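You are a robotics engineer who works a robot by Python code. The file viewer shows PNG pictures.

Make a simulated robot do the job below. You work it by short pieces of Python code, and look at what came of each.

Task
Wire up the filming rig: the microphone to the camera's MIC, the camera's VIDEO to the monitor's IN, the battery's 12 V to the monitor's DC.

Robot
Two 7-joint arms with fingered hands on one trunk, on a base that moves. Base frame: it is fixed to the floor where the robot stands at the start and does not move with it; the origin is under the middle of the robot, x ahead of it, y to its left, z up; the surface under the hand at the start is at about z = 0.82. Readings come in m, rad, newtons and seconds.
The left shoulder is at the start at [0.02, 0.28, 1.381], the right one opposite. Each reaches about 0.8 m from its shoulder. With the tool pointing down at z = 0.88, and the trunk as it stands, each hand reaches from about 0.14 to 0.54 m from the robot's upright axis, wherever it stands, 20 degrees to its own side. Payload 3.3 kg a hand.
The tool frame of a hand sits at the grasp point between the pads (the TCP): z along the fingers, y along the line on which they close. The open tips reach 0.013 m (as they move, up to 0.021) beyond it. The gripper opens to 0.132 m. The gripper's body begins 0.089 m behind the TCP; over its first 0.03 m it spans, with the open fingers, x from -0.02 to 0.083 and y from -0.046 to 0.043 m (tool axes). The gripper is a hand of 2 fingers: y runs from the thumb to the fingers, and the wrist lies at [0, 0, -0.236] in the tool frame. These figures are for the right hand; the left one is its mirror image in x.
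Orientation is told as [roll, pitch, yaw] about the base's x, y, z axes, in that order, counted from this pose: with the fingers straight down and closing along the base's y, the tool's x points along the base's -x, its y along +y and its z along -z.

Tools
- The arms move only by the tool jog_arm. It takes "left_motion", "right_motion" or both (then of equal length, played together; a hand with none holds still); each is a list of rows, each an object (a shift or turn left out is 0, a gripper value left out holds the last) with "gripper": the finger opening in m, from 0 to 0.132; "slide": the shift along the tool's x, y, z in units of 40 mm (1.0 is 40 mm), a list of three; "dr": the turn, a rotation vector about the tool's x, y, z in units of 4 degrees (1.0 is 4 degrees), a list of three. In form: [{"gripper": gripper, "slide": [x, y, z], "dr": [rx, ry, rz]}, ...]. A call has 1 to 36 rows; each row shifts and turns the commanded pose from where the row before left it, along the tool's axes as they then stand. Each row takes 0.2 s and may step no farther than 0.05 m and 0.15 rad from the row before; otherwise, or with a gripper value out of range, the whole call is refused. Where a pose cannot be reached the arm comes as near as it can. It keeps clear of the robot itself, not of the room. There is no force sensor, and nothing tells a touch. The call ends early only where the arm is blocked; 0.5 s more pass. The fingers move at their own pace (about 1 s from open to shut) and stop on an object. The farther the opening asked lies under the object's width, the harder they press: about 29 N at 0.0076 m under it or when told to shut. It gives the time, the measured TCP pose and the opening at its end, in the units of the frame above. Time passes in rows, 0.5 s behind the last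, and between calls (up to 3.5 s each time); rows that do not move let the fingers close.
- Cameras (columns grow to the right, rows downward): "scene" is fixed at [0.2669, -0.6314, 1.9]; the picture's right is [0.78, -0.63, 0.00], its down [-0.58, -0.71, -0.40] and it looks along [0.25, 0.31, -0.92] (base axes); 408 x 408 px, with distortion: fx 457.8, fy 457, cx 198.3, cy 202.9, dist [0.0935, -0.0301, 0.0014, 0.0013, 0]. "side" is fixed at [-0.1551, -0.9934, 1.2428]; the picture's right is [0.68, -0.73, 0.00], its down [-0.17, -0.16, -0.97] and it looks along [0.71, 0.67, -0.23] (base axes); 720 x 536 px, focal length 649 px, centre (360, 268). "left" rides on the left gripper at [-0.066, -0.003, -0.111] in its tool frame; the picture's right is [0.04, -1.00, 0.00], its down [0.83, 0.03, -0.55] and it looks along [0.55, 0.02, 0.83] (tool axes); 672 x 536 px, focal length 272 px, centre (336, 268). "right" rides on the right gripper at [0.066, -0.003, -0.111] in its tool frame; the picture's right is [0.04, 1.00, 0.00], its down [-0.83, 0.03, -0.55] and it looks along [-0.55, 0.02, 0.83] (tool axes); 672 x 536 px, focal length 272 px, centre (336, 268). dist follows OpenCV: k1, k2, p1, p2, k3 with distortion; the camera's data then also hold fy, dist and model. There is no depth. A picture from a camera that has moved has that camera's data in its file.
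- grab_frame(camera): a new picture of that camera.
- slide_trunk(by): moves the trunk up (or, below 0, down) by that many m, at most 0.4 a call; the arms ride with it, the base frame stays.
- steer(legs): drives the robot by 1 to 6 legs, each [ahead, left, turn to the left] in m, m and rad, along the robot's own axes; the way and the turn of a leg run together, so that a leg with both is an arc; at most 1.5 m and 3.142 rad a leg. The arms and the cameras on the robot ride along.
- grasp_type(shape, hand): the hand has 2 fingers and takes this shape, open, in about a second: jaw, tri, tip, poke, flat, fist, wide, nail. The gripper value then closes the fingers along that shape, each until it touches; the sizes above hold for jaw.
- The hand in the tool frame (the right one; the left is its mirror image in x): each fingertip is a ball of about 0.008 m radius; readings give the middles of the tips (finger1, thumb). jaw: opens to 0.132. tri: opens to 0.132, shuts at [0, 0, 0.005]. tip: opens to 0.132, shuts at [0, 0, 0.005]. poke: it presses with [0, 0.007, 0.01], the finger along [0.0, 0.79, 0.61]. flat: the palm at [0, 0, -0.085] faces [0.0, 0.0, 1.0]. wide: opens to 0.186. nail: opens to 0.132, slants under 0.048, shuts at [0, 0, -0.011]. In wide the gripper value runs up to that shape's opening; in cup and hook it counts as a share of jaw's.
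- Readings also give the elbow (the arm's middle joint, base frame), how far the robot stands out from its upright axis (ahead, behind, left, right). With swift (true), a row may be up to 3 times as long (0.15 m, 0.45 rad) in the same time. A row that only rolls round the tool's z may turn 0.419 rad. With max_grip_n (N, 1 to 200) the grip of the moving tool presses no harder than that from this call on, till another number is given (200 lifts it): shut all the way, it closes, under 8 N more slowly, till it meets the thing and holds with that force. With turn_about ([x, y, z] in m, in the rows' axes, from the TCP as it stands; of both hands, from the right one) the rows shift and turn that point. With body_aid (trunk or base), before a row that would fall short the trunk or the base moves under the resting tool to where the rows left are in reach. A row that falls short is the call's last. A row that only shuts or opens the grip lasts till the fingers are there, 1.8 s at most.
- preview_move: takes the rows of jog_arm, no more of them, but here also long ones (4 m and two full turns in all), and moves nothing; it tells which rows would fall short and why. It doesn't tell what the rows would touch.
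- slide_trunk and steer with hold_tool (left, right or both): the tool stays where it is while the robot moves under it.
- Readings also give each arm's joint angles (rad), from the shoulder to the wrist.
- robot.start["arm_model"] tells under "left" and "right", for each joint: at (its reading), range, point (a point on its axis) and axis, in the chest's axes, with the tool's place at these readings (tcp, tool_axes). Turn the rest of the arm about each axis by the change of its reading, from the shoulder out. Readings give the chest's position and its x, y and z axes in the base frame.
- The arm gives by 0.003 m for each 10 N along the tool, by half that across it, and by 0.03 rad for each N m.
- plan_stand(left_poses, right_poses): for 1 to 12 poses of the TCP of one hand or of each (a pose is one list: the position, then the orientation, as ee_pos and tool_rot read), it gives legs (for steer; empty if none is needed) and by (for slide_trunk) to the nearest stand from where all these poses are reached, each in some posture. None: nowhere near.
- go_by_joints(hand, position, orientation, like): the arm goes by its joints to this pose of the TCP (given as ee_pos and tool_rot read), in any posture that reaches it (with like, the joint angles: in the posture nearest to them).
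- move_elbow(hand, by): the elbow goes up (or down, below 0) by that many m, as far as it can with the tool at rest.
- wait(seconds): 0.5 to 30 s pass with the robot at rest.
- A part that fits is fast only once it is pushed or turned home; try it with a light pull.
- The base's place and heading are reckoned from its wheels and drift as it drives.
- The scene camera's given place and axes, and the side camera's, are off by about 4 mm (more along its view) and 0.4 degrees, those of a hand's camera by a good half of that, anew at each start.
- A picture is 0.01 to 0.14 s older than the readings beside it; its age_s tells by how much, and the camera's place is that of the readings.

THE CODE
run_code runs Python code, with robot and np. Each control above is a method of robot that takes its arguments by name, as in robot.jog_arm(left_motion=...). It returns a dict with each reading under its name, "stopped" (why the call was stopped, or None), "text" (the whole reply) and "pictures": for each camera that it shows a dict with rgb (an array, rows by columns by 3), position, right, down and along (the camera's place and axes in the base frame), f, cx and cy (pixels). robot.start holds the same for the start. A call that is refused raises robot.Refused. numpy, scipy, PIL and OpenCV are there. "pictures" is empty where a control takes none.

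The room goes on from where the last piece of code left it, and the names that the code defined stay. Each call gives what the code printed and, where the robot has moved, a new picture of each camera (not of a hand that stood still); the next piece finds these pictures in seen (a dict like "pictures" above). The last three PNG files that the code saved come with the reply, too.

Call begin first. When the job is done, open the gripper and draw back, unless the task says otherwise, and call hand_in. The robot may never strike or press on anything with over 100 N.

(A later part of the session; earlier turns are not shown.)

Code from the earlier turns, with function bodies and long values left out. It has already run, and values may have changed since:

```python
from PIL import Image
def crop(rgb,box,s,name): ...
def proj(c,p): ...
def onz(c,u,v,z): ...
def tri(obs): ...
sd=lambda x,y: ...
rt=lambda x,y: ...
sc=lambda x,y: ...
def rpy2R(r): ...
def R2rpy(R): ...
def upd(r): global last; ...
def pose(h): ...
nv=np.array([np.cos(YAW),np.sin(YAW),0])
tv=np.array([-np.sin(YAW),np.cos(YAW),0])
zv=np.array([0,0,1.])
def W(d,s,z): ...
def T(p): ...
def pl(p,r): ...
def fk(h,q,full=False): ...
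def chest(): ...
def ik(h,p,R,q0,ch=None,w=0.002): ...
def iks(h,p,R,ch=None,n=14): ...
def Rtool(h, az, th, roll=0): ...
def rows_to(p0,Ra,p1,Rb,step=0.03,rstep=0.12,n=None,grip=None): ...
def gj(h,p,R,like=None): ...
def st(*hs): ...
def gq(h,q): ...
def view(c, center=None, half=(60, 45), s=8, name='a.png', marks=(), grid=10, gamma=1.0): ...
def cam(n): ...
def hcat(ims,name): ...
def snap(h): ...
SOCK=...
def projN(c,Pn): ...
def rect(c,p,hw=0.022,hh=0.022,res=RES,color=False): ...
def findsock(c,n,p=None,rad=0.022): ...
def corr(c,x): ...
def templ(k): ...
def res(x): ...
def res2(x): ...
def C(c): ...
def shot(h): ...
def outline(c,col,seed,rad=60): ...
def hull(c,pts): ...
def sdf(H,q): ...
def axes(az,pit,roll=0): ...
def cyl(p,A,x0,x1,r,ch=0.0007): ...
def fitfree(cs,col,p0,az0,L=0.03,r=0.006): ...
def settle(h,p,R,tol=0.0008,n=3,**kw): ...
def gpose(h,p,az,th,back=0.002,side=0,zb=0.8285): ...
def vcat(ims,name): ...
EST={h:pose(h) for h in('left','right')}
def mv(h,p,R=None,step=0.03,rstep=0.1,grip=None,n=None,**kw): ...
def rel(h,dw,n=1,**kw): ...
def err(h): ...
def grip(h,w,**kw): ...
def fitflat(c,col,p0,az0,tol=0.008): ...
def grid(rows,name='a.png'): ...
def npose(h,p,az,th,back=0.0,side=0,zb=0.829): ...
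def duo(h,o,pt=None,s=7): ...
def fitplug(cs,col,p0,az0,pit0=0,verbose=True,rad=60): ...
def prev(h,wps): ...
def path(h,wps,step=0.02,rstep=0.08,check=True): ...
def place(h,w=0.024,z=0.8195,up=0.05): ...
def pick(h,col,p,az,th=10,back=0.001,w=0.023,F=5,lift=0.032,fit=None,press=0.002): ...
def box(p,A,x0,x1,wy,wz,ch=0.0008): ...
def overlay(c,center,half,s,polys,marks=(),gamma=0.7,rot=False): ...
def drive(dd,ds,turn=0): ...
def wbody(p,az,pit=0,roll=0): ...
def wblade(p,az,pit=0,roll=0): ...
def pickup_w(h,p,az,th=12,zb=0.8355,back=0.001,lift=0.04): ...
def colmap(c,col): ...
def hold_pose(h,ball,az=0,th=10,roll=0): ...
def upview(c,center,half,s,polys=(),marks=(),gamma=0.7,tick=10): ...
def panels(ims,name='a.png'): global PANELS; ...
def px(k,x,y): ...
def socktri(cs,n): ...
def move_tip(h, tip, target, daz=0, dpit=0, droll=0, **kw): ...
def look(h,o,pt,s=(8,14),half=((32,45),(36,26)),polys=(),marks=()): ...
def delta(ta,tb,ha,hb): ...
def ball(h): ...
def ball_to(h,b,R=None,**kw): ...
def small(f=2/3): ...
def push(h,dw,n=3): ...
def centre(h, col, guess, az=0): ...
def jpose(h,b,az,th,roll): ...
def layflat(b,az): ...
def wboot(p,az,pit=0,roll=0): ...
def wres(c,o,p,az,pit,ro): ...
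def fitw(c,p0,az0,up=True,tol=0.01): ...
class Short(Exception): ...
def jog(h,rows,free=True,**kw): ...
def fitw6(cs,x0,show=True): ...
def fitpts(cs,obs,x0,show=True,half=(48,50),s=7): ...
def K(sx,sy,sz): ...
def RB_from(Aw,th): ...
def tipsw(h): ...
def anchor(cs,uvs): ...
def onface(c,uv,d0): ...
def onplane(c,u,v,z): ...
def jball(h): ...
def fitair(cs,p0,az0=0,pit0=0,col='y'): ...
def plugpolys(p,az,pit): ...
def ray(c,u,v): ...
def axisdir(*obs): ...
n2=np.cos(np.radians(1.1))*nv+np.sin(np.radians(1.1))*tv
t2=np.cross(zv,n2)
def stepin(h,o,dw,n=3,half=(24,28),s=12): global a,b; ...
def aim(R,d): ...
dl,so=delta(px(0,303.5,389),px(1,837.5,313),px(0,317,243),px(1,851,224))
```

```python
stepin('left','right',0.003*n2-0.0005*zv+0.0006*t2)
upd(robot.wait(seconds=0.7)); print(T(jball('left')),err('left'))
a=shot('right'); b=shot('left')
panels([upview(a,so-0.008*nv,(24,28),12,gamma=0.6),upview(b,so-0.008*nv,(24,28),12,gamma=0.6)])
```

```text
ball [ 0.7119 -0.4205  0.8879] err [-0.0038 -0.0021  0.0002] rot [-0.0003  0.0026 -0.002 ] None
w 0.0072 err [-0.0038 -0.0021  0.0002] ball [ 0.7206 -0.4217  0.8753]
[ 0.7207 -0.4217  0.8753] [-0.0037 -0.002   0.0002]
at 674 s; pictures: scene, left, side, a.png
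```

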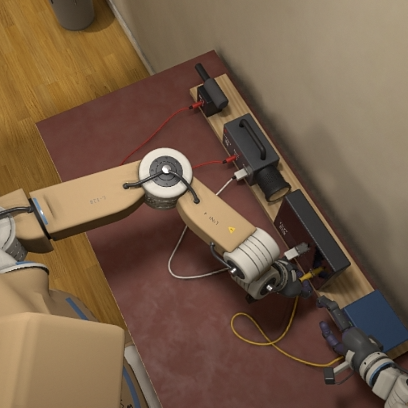

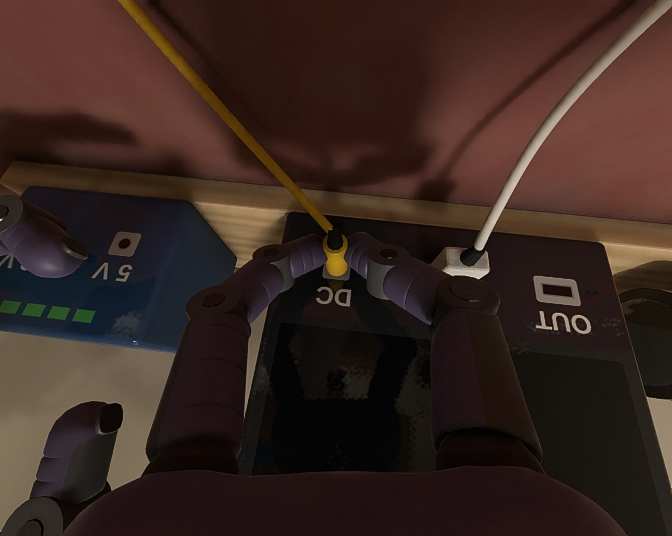

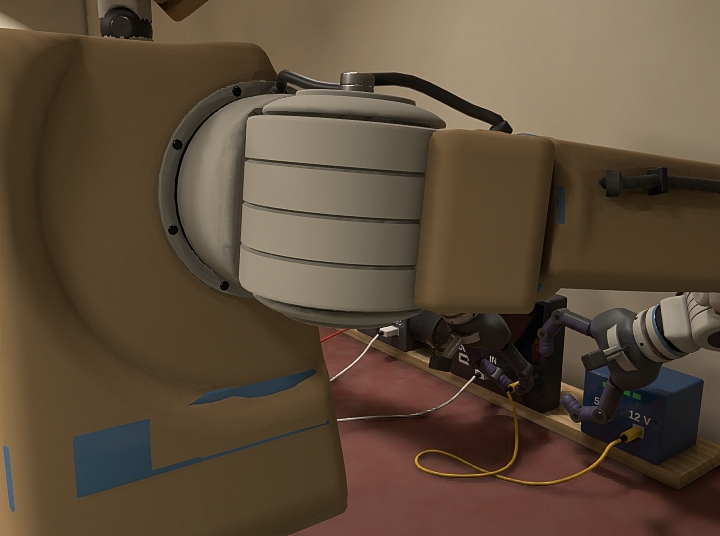

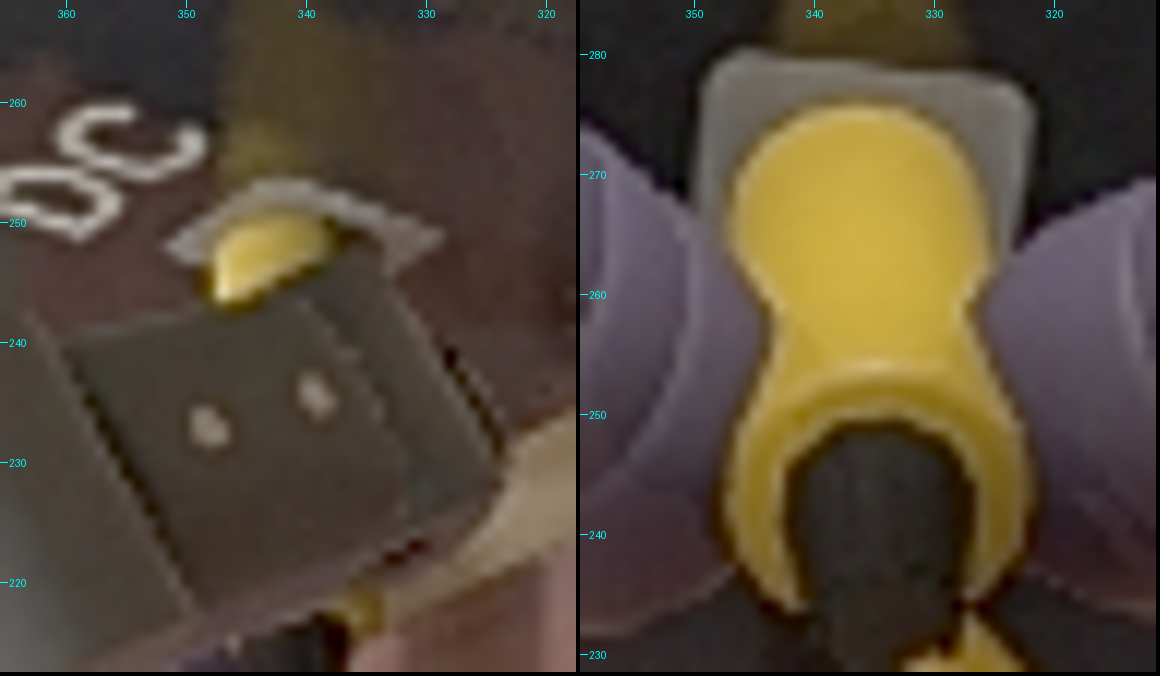

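```python
stepin('left','right',0.0027*n2)
a1,b1=a,b
e=pose('left')[0]-EST['left'][0]
push('left',0.8*e,n=3)
upd(robot.wait(seconds=0.5)); print(T(jball('left')),err('left'))
a=shot('right'); b=shot('left')
grid([[upview(k,so-0.006*nv,(24,24),10,gamma=0.6) for k in (a1,b1)],[upview(k,so-0.006*nv,(24,24),10,gamma=0.6) for k in (a,b)]])
```

```text
ball [ 0.7144 -0.4195  0.8878] err [-0.004  -0.0011  0.0002] rot [ 0.0008  0.0008 -0.0035] None
w 0.0072 err [-0.004  -0.0011  0.0002] ball [ 0.7231 -0.4207  0.8753]
ball [ 0.712  -0.4202  0.8886] err [-0.0032 -0.0009  0.0008] rot [ 0.0009 -0.0002  0.0005] None
[ 0.7207 -0.4214  0.8762] [-0.0032 -0.0009  0.0009]
at 676 s; pictures: scene, side, a.png
```

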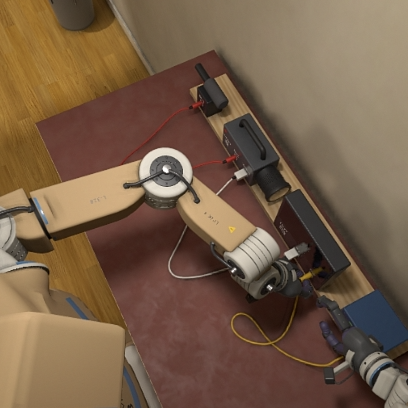

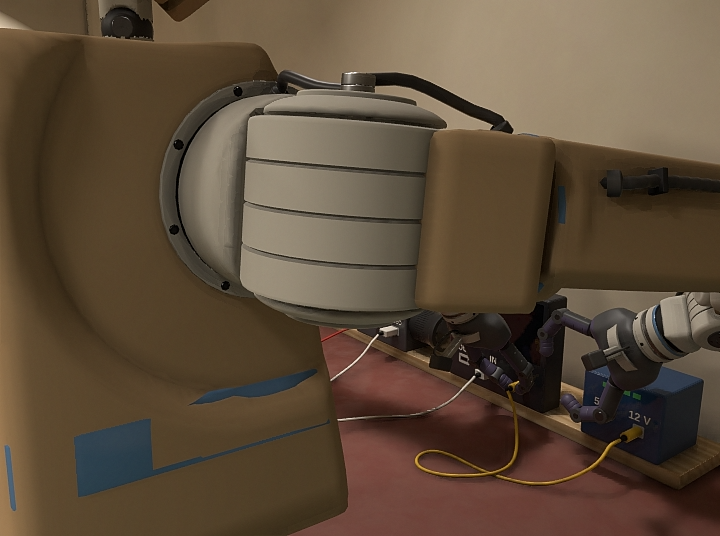

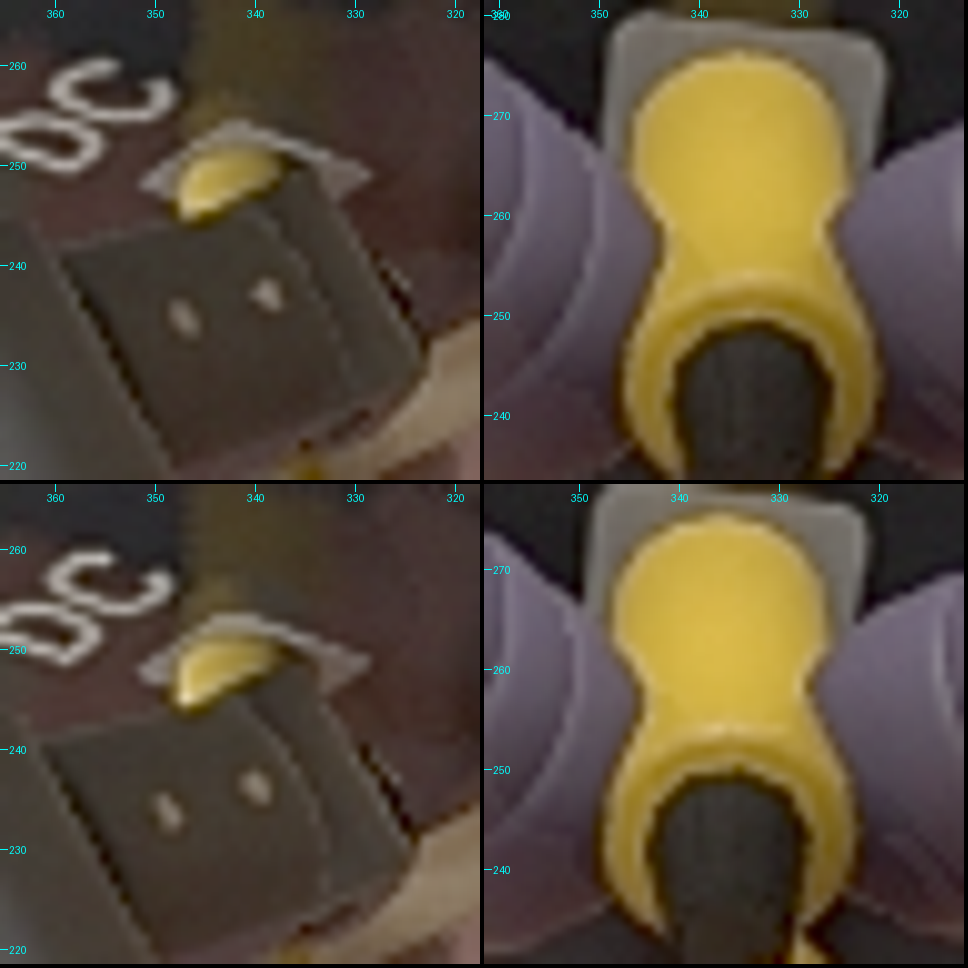

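```python
stepin('left','right',0.0055*n2+0.0005*t2-0.0005*zv,n=4)
upd(robot.wait(seconds=0.5)); print(T(jball('left')),err('left'))
a1=shot('right'); b1=shot('left')
push('left',-0.0062*n2-0.0008*t2+0.0005*zv,n=4)
upd(robot.wait(seconds=0.5)); print(T(jball('left')),err('left'))
a=shot('right'); b=shot('left')
grid([[upview(k,so-0.004*nv,(24,24),10,gamma=0.6) for k in (a1,b1)],[upview(k,so-0.004*nv,(24,24),10,gamma=0.6) for k in (a,b)]])
```

```text
ball [ 0.7127 -0.4201  0.8874] err [-0.008  -0.0015  0.    ] rot [-0.0006  0.0046 -0.004 ] None
w 0.0072 err [-0.008  -0.0015  0.    ] ball [ 0.7214 -0.4214  0.8748]
[ 0.7214 -0.4213  0.8748] [-0.0079 -0.0014  0.    ]
ball [ 0.7123 -0.4209  0.8885] err [-0.0022 -0.0014  0.0007] rot [ 0.0008  0.0008 -0.0025] None
[ 0.7209 -0.4222  0.8761] [-0.0023 -0.0014  0.0008]
at 679 s; pictures: scene, side, a.png
```

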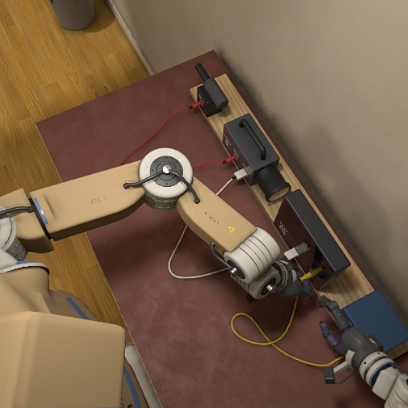

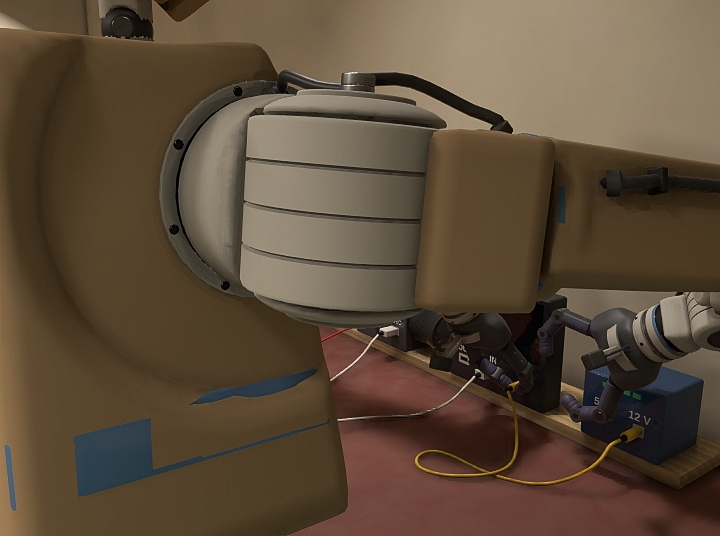

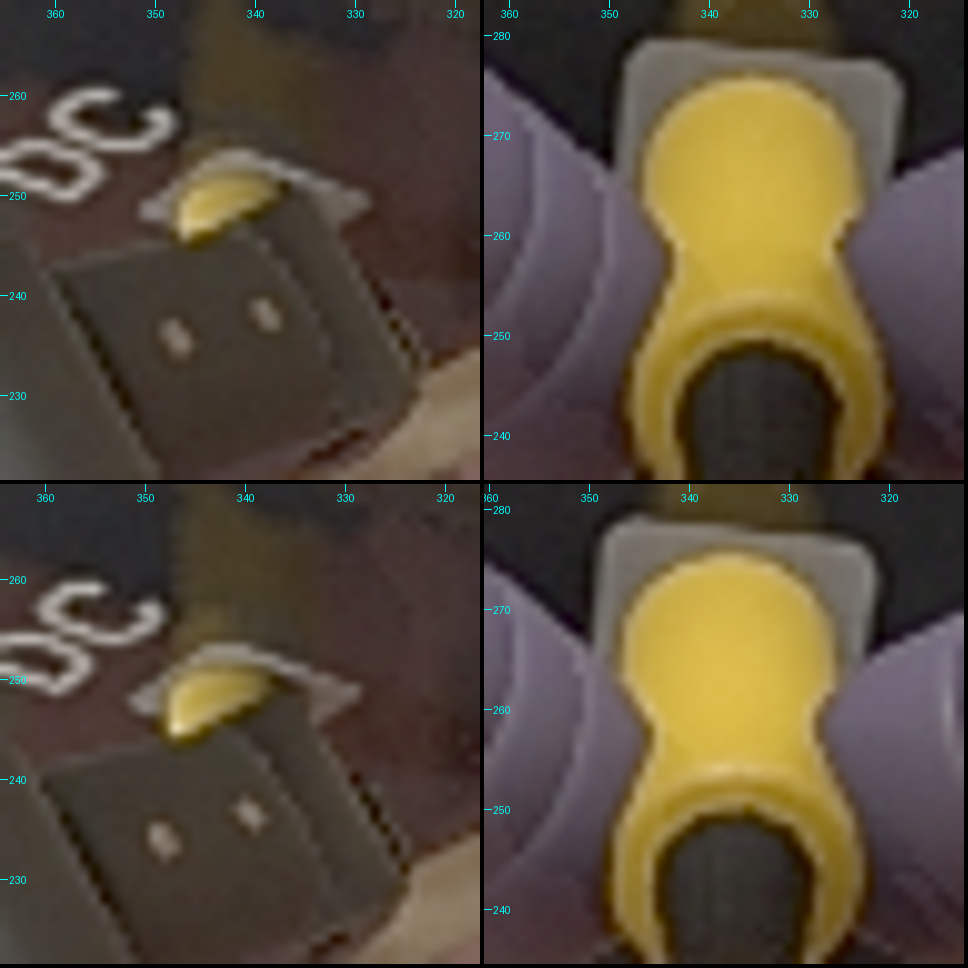

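```python
push('left',-0.001*n2,n=1)
grip('left',0.025)
RL=EST['left'][1]
rel('left',-0.02*RL[:,2]+0.008*zv,n=3)
rel('left',-0.03*RL[:,2]+0.015*zv,n=3)
upd(robot.wait(seconds=0.5))
a=shot('right'); b=shot('left'); cs=cam('side')
grid([[upview(a,so-0.014*nv,(24,30),10,gamma=0.6),upview(b,so-0.014*nv,(24,30),10,gamma=0.6)],[view(cs,so-0.02*nv,half=(45,25),s=10,gamma=0.7,name=None)]])
```

```text
ball [ 0.7121 -0.4209  0.8886] err [-0.0014 -0.0013  0.0008] rot [ 0.0022 -0.003   0.0011] None
width 0.0258 [ 0.      0.0197  0.0053  0.     -0.0211  0.0051]
at 684 s; pictures: scene, left, side, a.png
```

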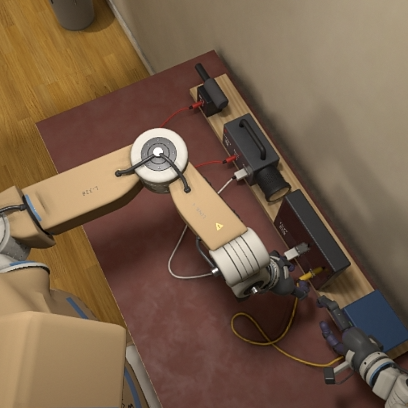

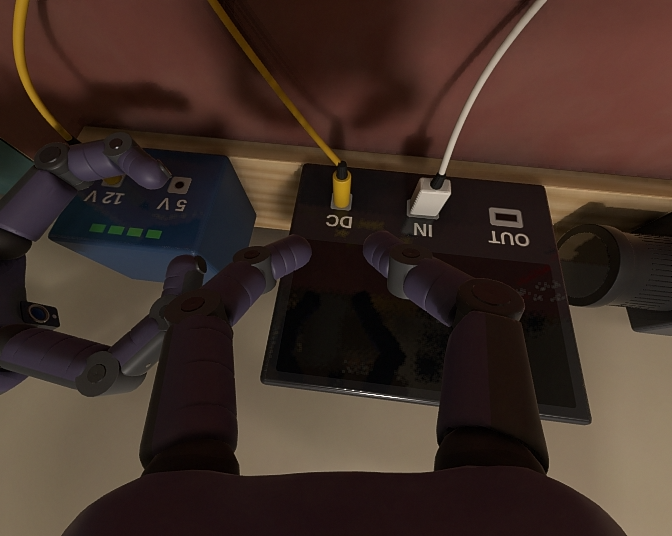

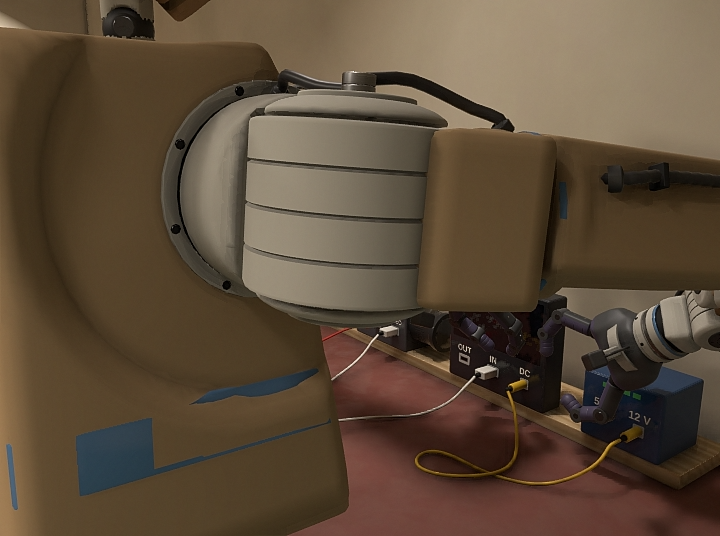

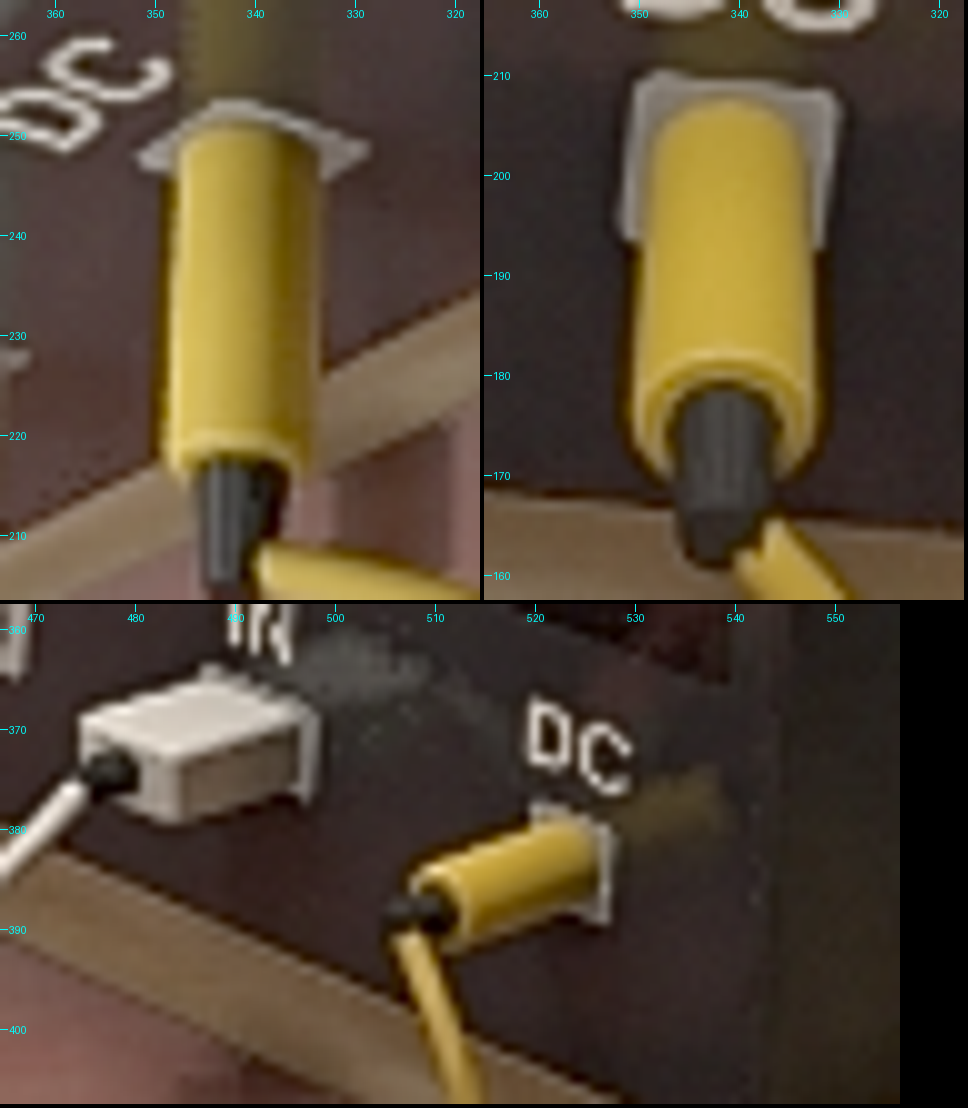

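```python
rel('right',0.05*zv-0.02*nv,n=3)
mv('right',*hold_pose('right',W(0.66,-0.66,1.0),0,15,30))
upd(robot.wait(seconds=0.5))
ca=shot('right')
mv('left',W(0.65,-0.40,0.99),Rtool('left',0,25,-8),grip=0.08)
prev('left',[(W(0.66,-0.12,0.99),Rtool('left',0,15,0)),(W(0.66,0.02,0.99),Rtool('left',0,15,0))])
print({k:T(v) for k,v in SOCK.items()})
view(ca,SOCK['v12']-0.014*nv,half=(40,35),s=9,gamma=0.7)
```

```text
every row is in reach
left fingertips at the last pose, as now bent (base frame): [[0.642, -0.162, 0.984], [0.661, -0.067, 0.984]]
{'micout': array([0.7331, 0.0947, 0.8759]), 'phones': array([ 0.7337, -0.046 ,  0.8757]), 'mic': array([ 0.7367, -0.0884,  0.8748]), 'video': array([ 0.7338, -0.1382,  0.8749]), 'OUT': array([ 0.7357, -0.3168,  0.8748]), 'IN': array([ 0.7377, -0.3718,  0.8755]), 'DC': array([ 0.743 , -0.422 ,  0.8755]), 'v5': array([ 0.7452, -0.5458,  0.8756]), 'v12': array([ 0.7464, -0.5977,  0.8746])}
at 688 s; pictures: scene, right, left, side, a.png
```

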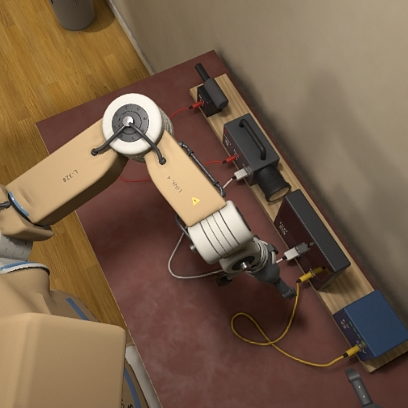

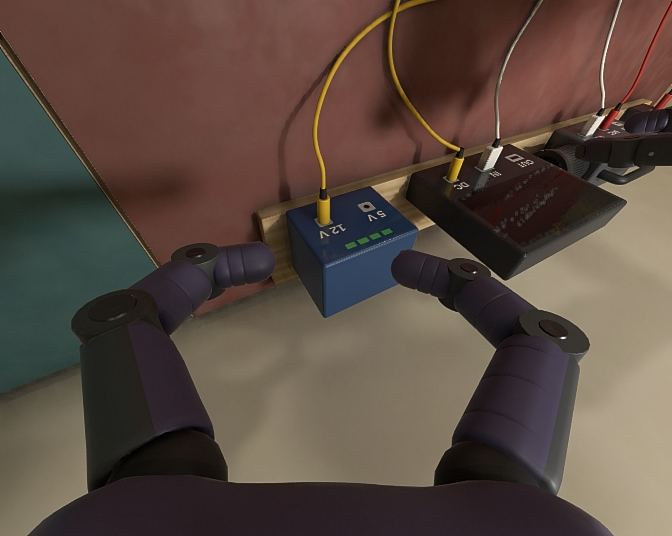

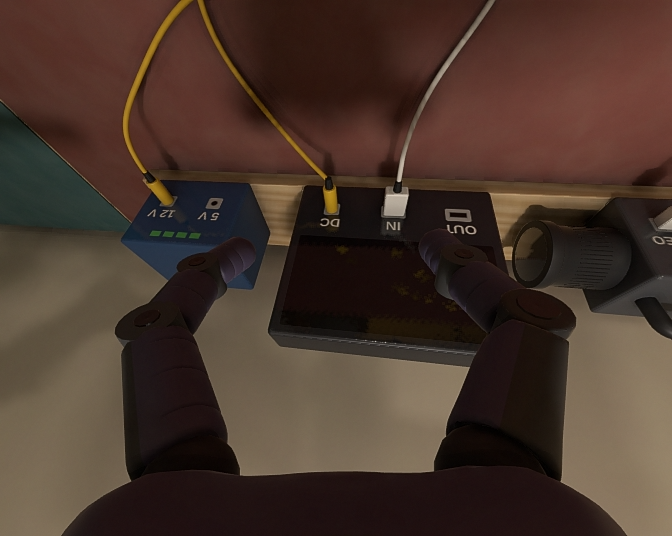

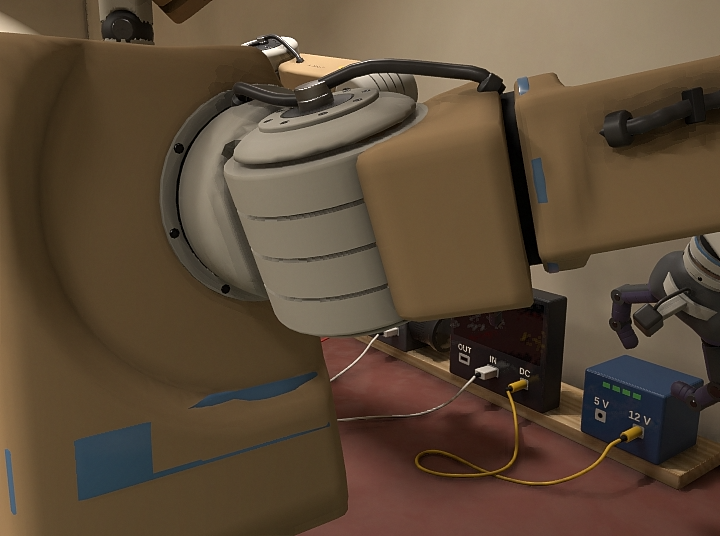

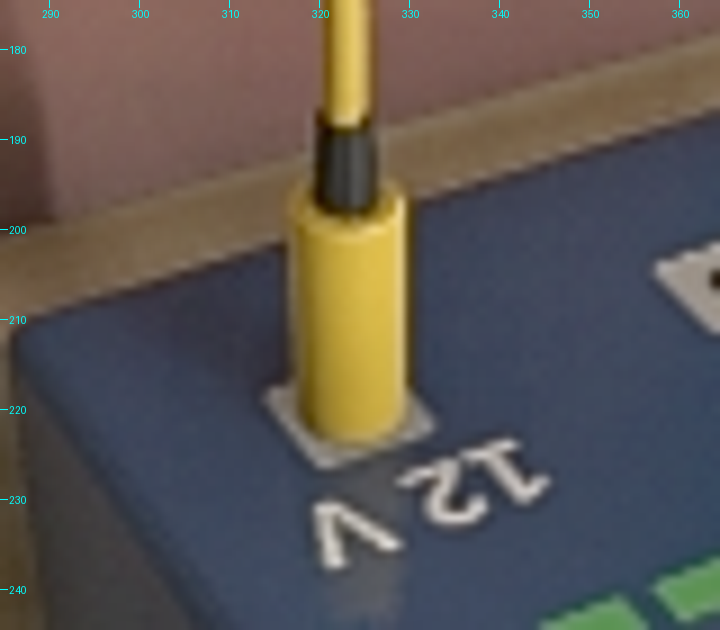

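```python
cIN=shot('left')
mv('left',W(0.66,-0.12,0.99),Rtool('left',0,15,0)); upd(robot.wait(seconds=0.5)); c1=shot('left')
mv('left',W(0.66,0.04,0.99),Rtool('left',0,15,0)); upd(robot.wait(seconds=0.5)); c2=shot('left')
grid([[upview(cIN,(SOCK['IN']+SOCK['DC'])/2-0.012*nv,(62,36),6,gamma=0.6)],[upview(c1,(SOCK['mic']+SOCK['video'])/2+0.02*tv-0.012*nv,(85,40),5,gamma=0.6),upview(c2,SOCK['micout']-0.012*nv,(36,40),5,gamma=0.6)]])
```

```text
at 694 s; pictures: scene, left, side, a.png
```

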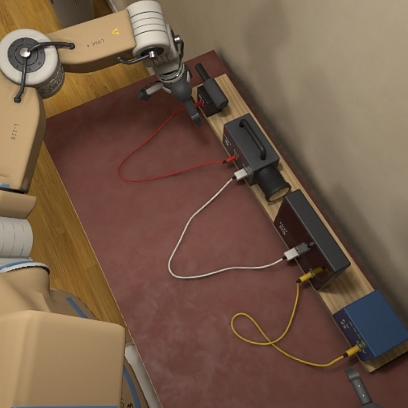

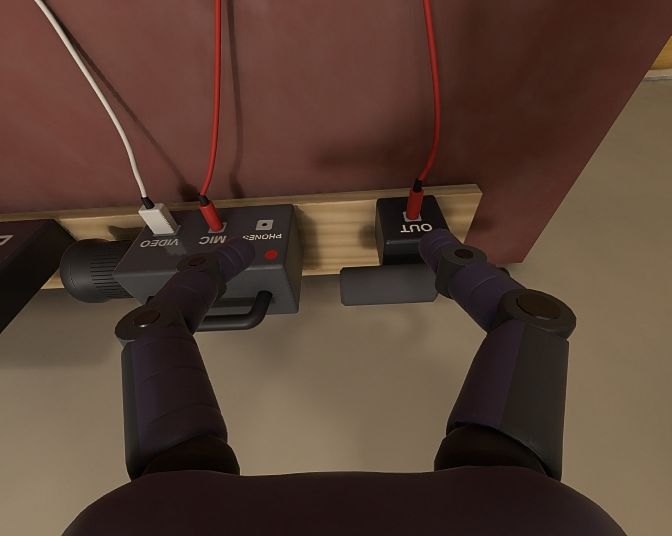

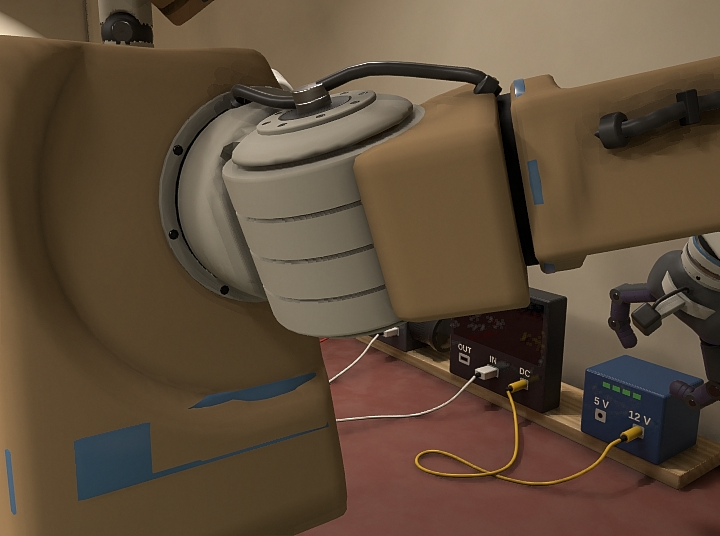

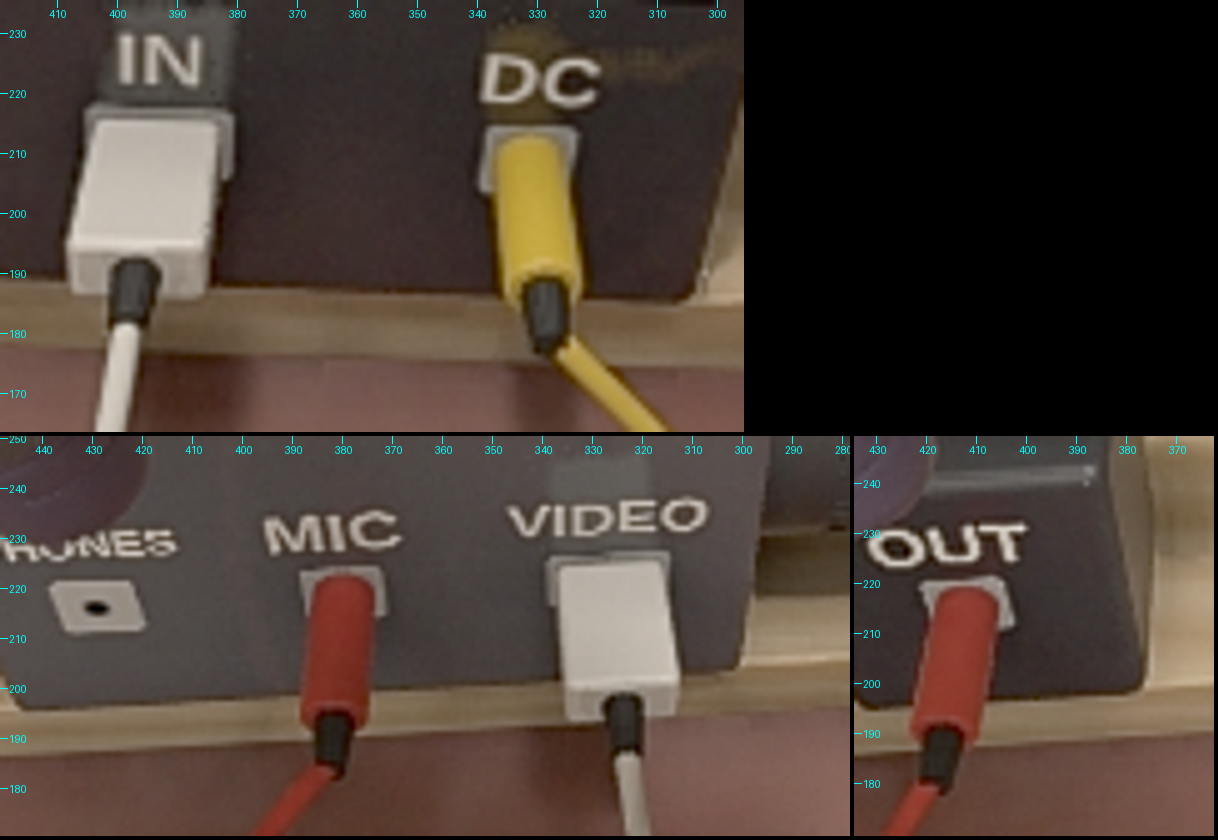

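```python
mv('left',W(0.60,-0.15,1.08),Rtool('left',0,15,0),grip=0.12)
mv('right',W(0.60,-0.72,1.08),Rtool('right',0,15,10))
upd(robot.grasp_type(shape='jaw',hand='right')); EST['right']=pose('right')
drive(-0.15,0.03)
upd(robot.wait(seconds=3)); st()
cs=cam('scene'); cl=shot('left'); cr=shot('right')
Image.fromarray(np.asarray(cs['rgb'])).crop((100,40,408,400)).resize((924,1080),Image.BICUBIC).save('a.png')
```

```text
base [ 0.0441 -0.4452  0.    ] 1.89 None
left T [ 0.4519 -0.1229  1.0802] rpy [-0.001  0.261  2.932] w 0.1194 q [ 2.47   0.721 -2.117  1.929 -1.295  0.38   1.105] el [0.2147 0.016  1.3721]
right T [ 0.4505 -0.6913  1.0784] rpy [ 0.18  -0.253 -0.253] w 0.1308 q [ 2.395  0.792 -1.95   2.04  -1.253  0.38   1.337] el [ 0.2435 -0.91    1.3542]
at 704 s; pictures: scene, right, left, side, a.png
```

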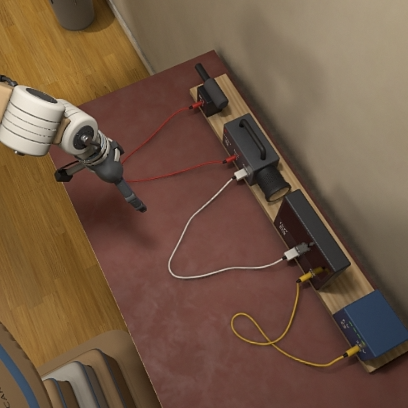

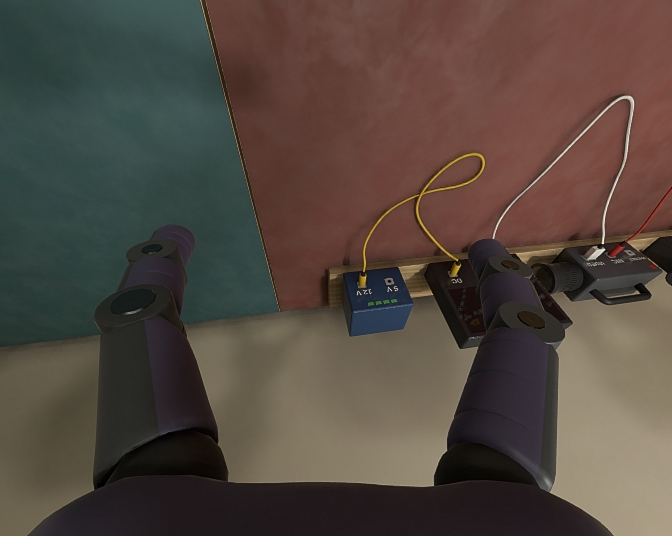

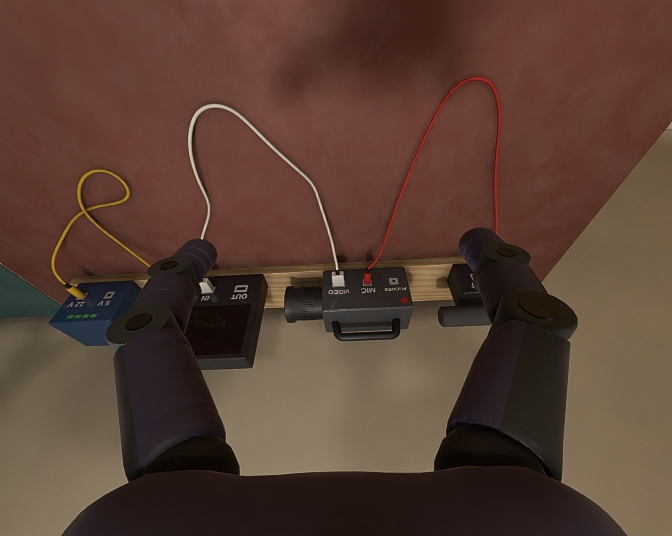

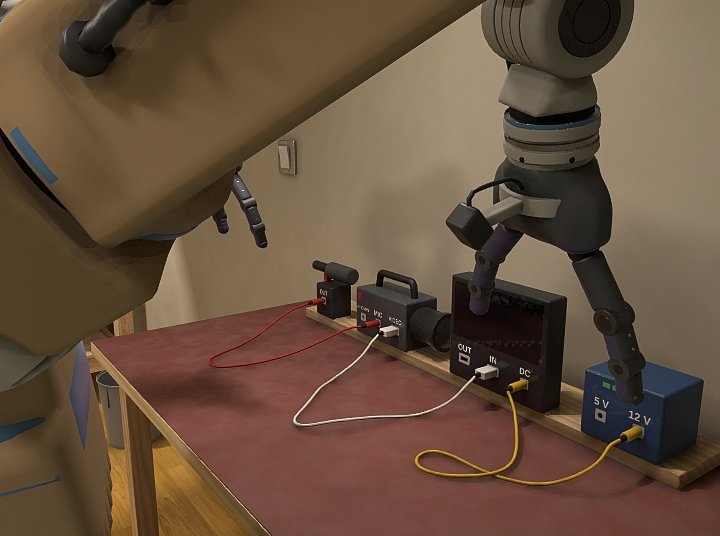

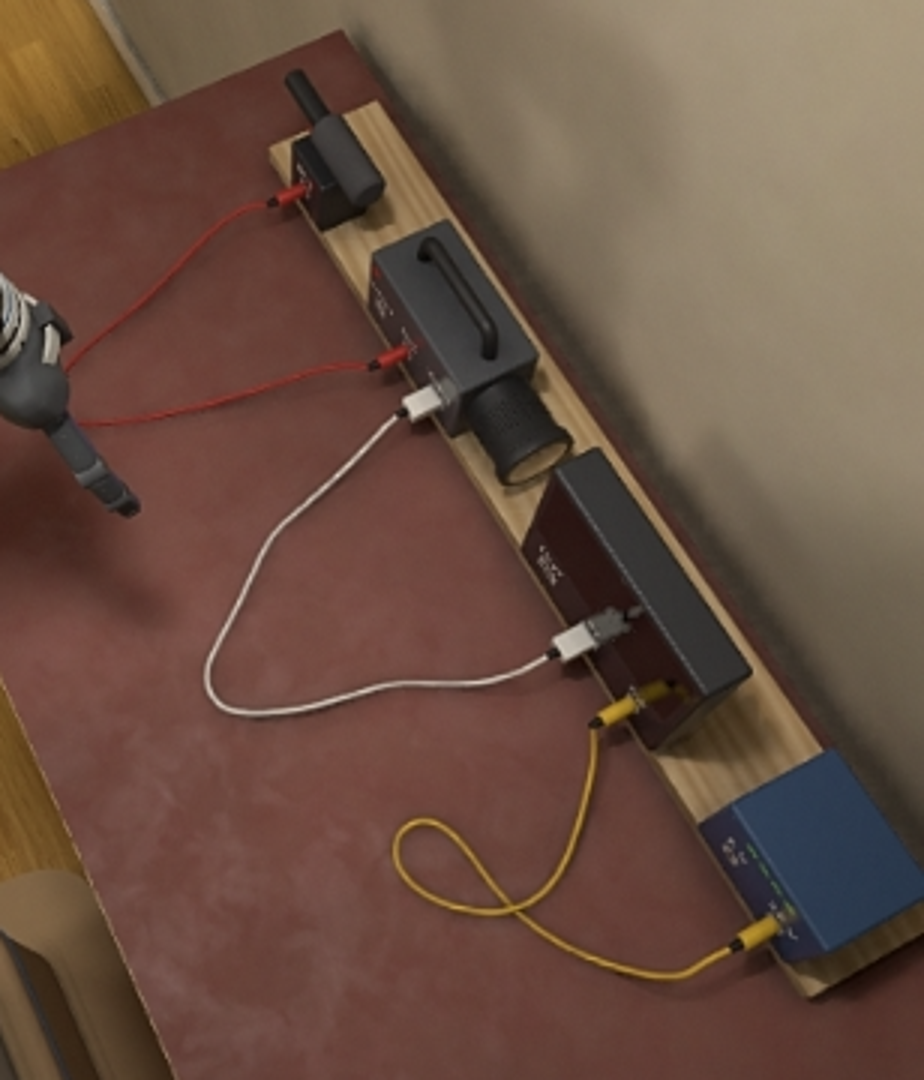

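Request:
hand_in()

```text
Handed in.
```

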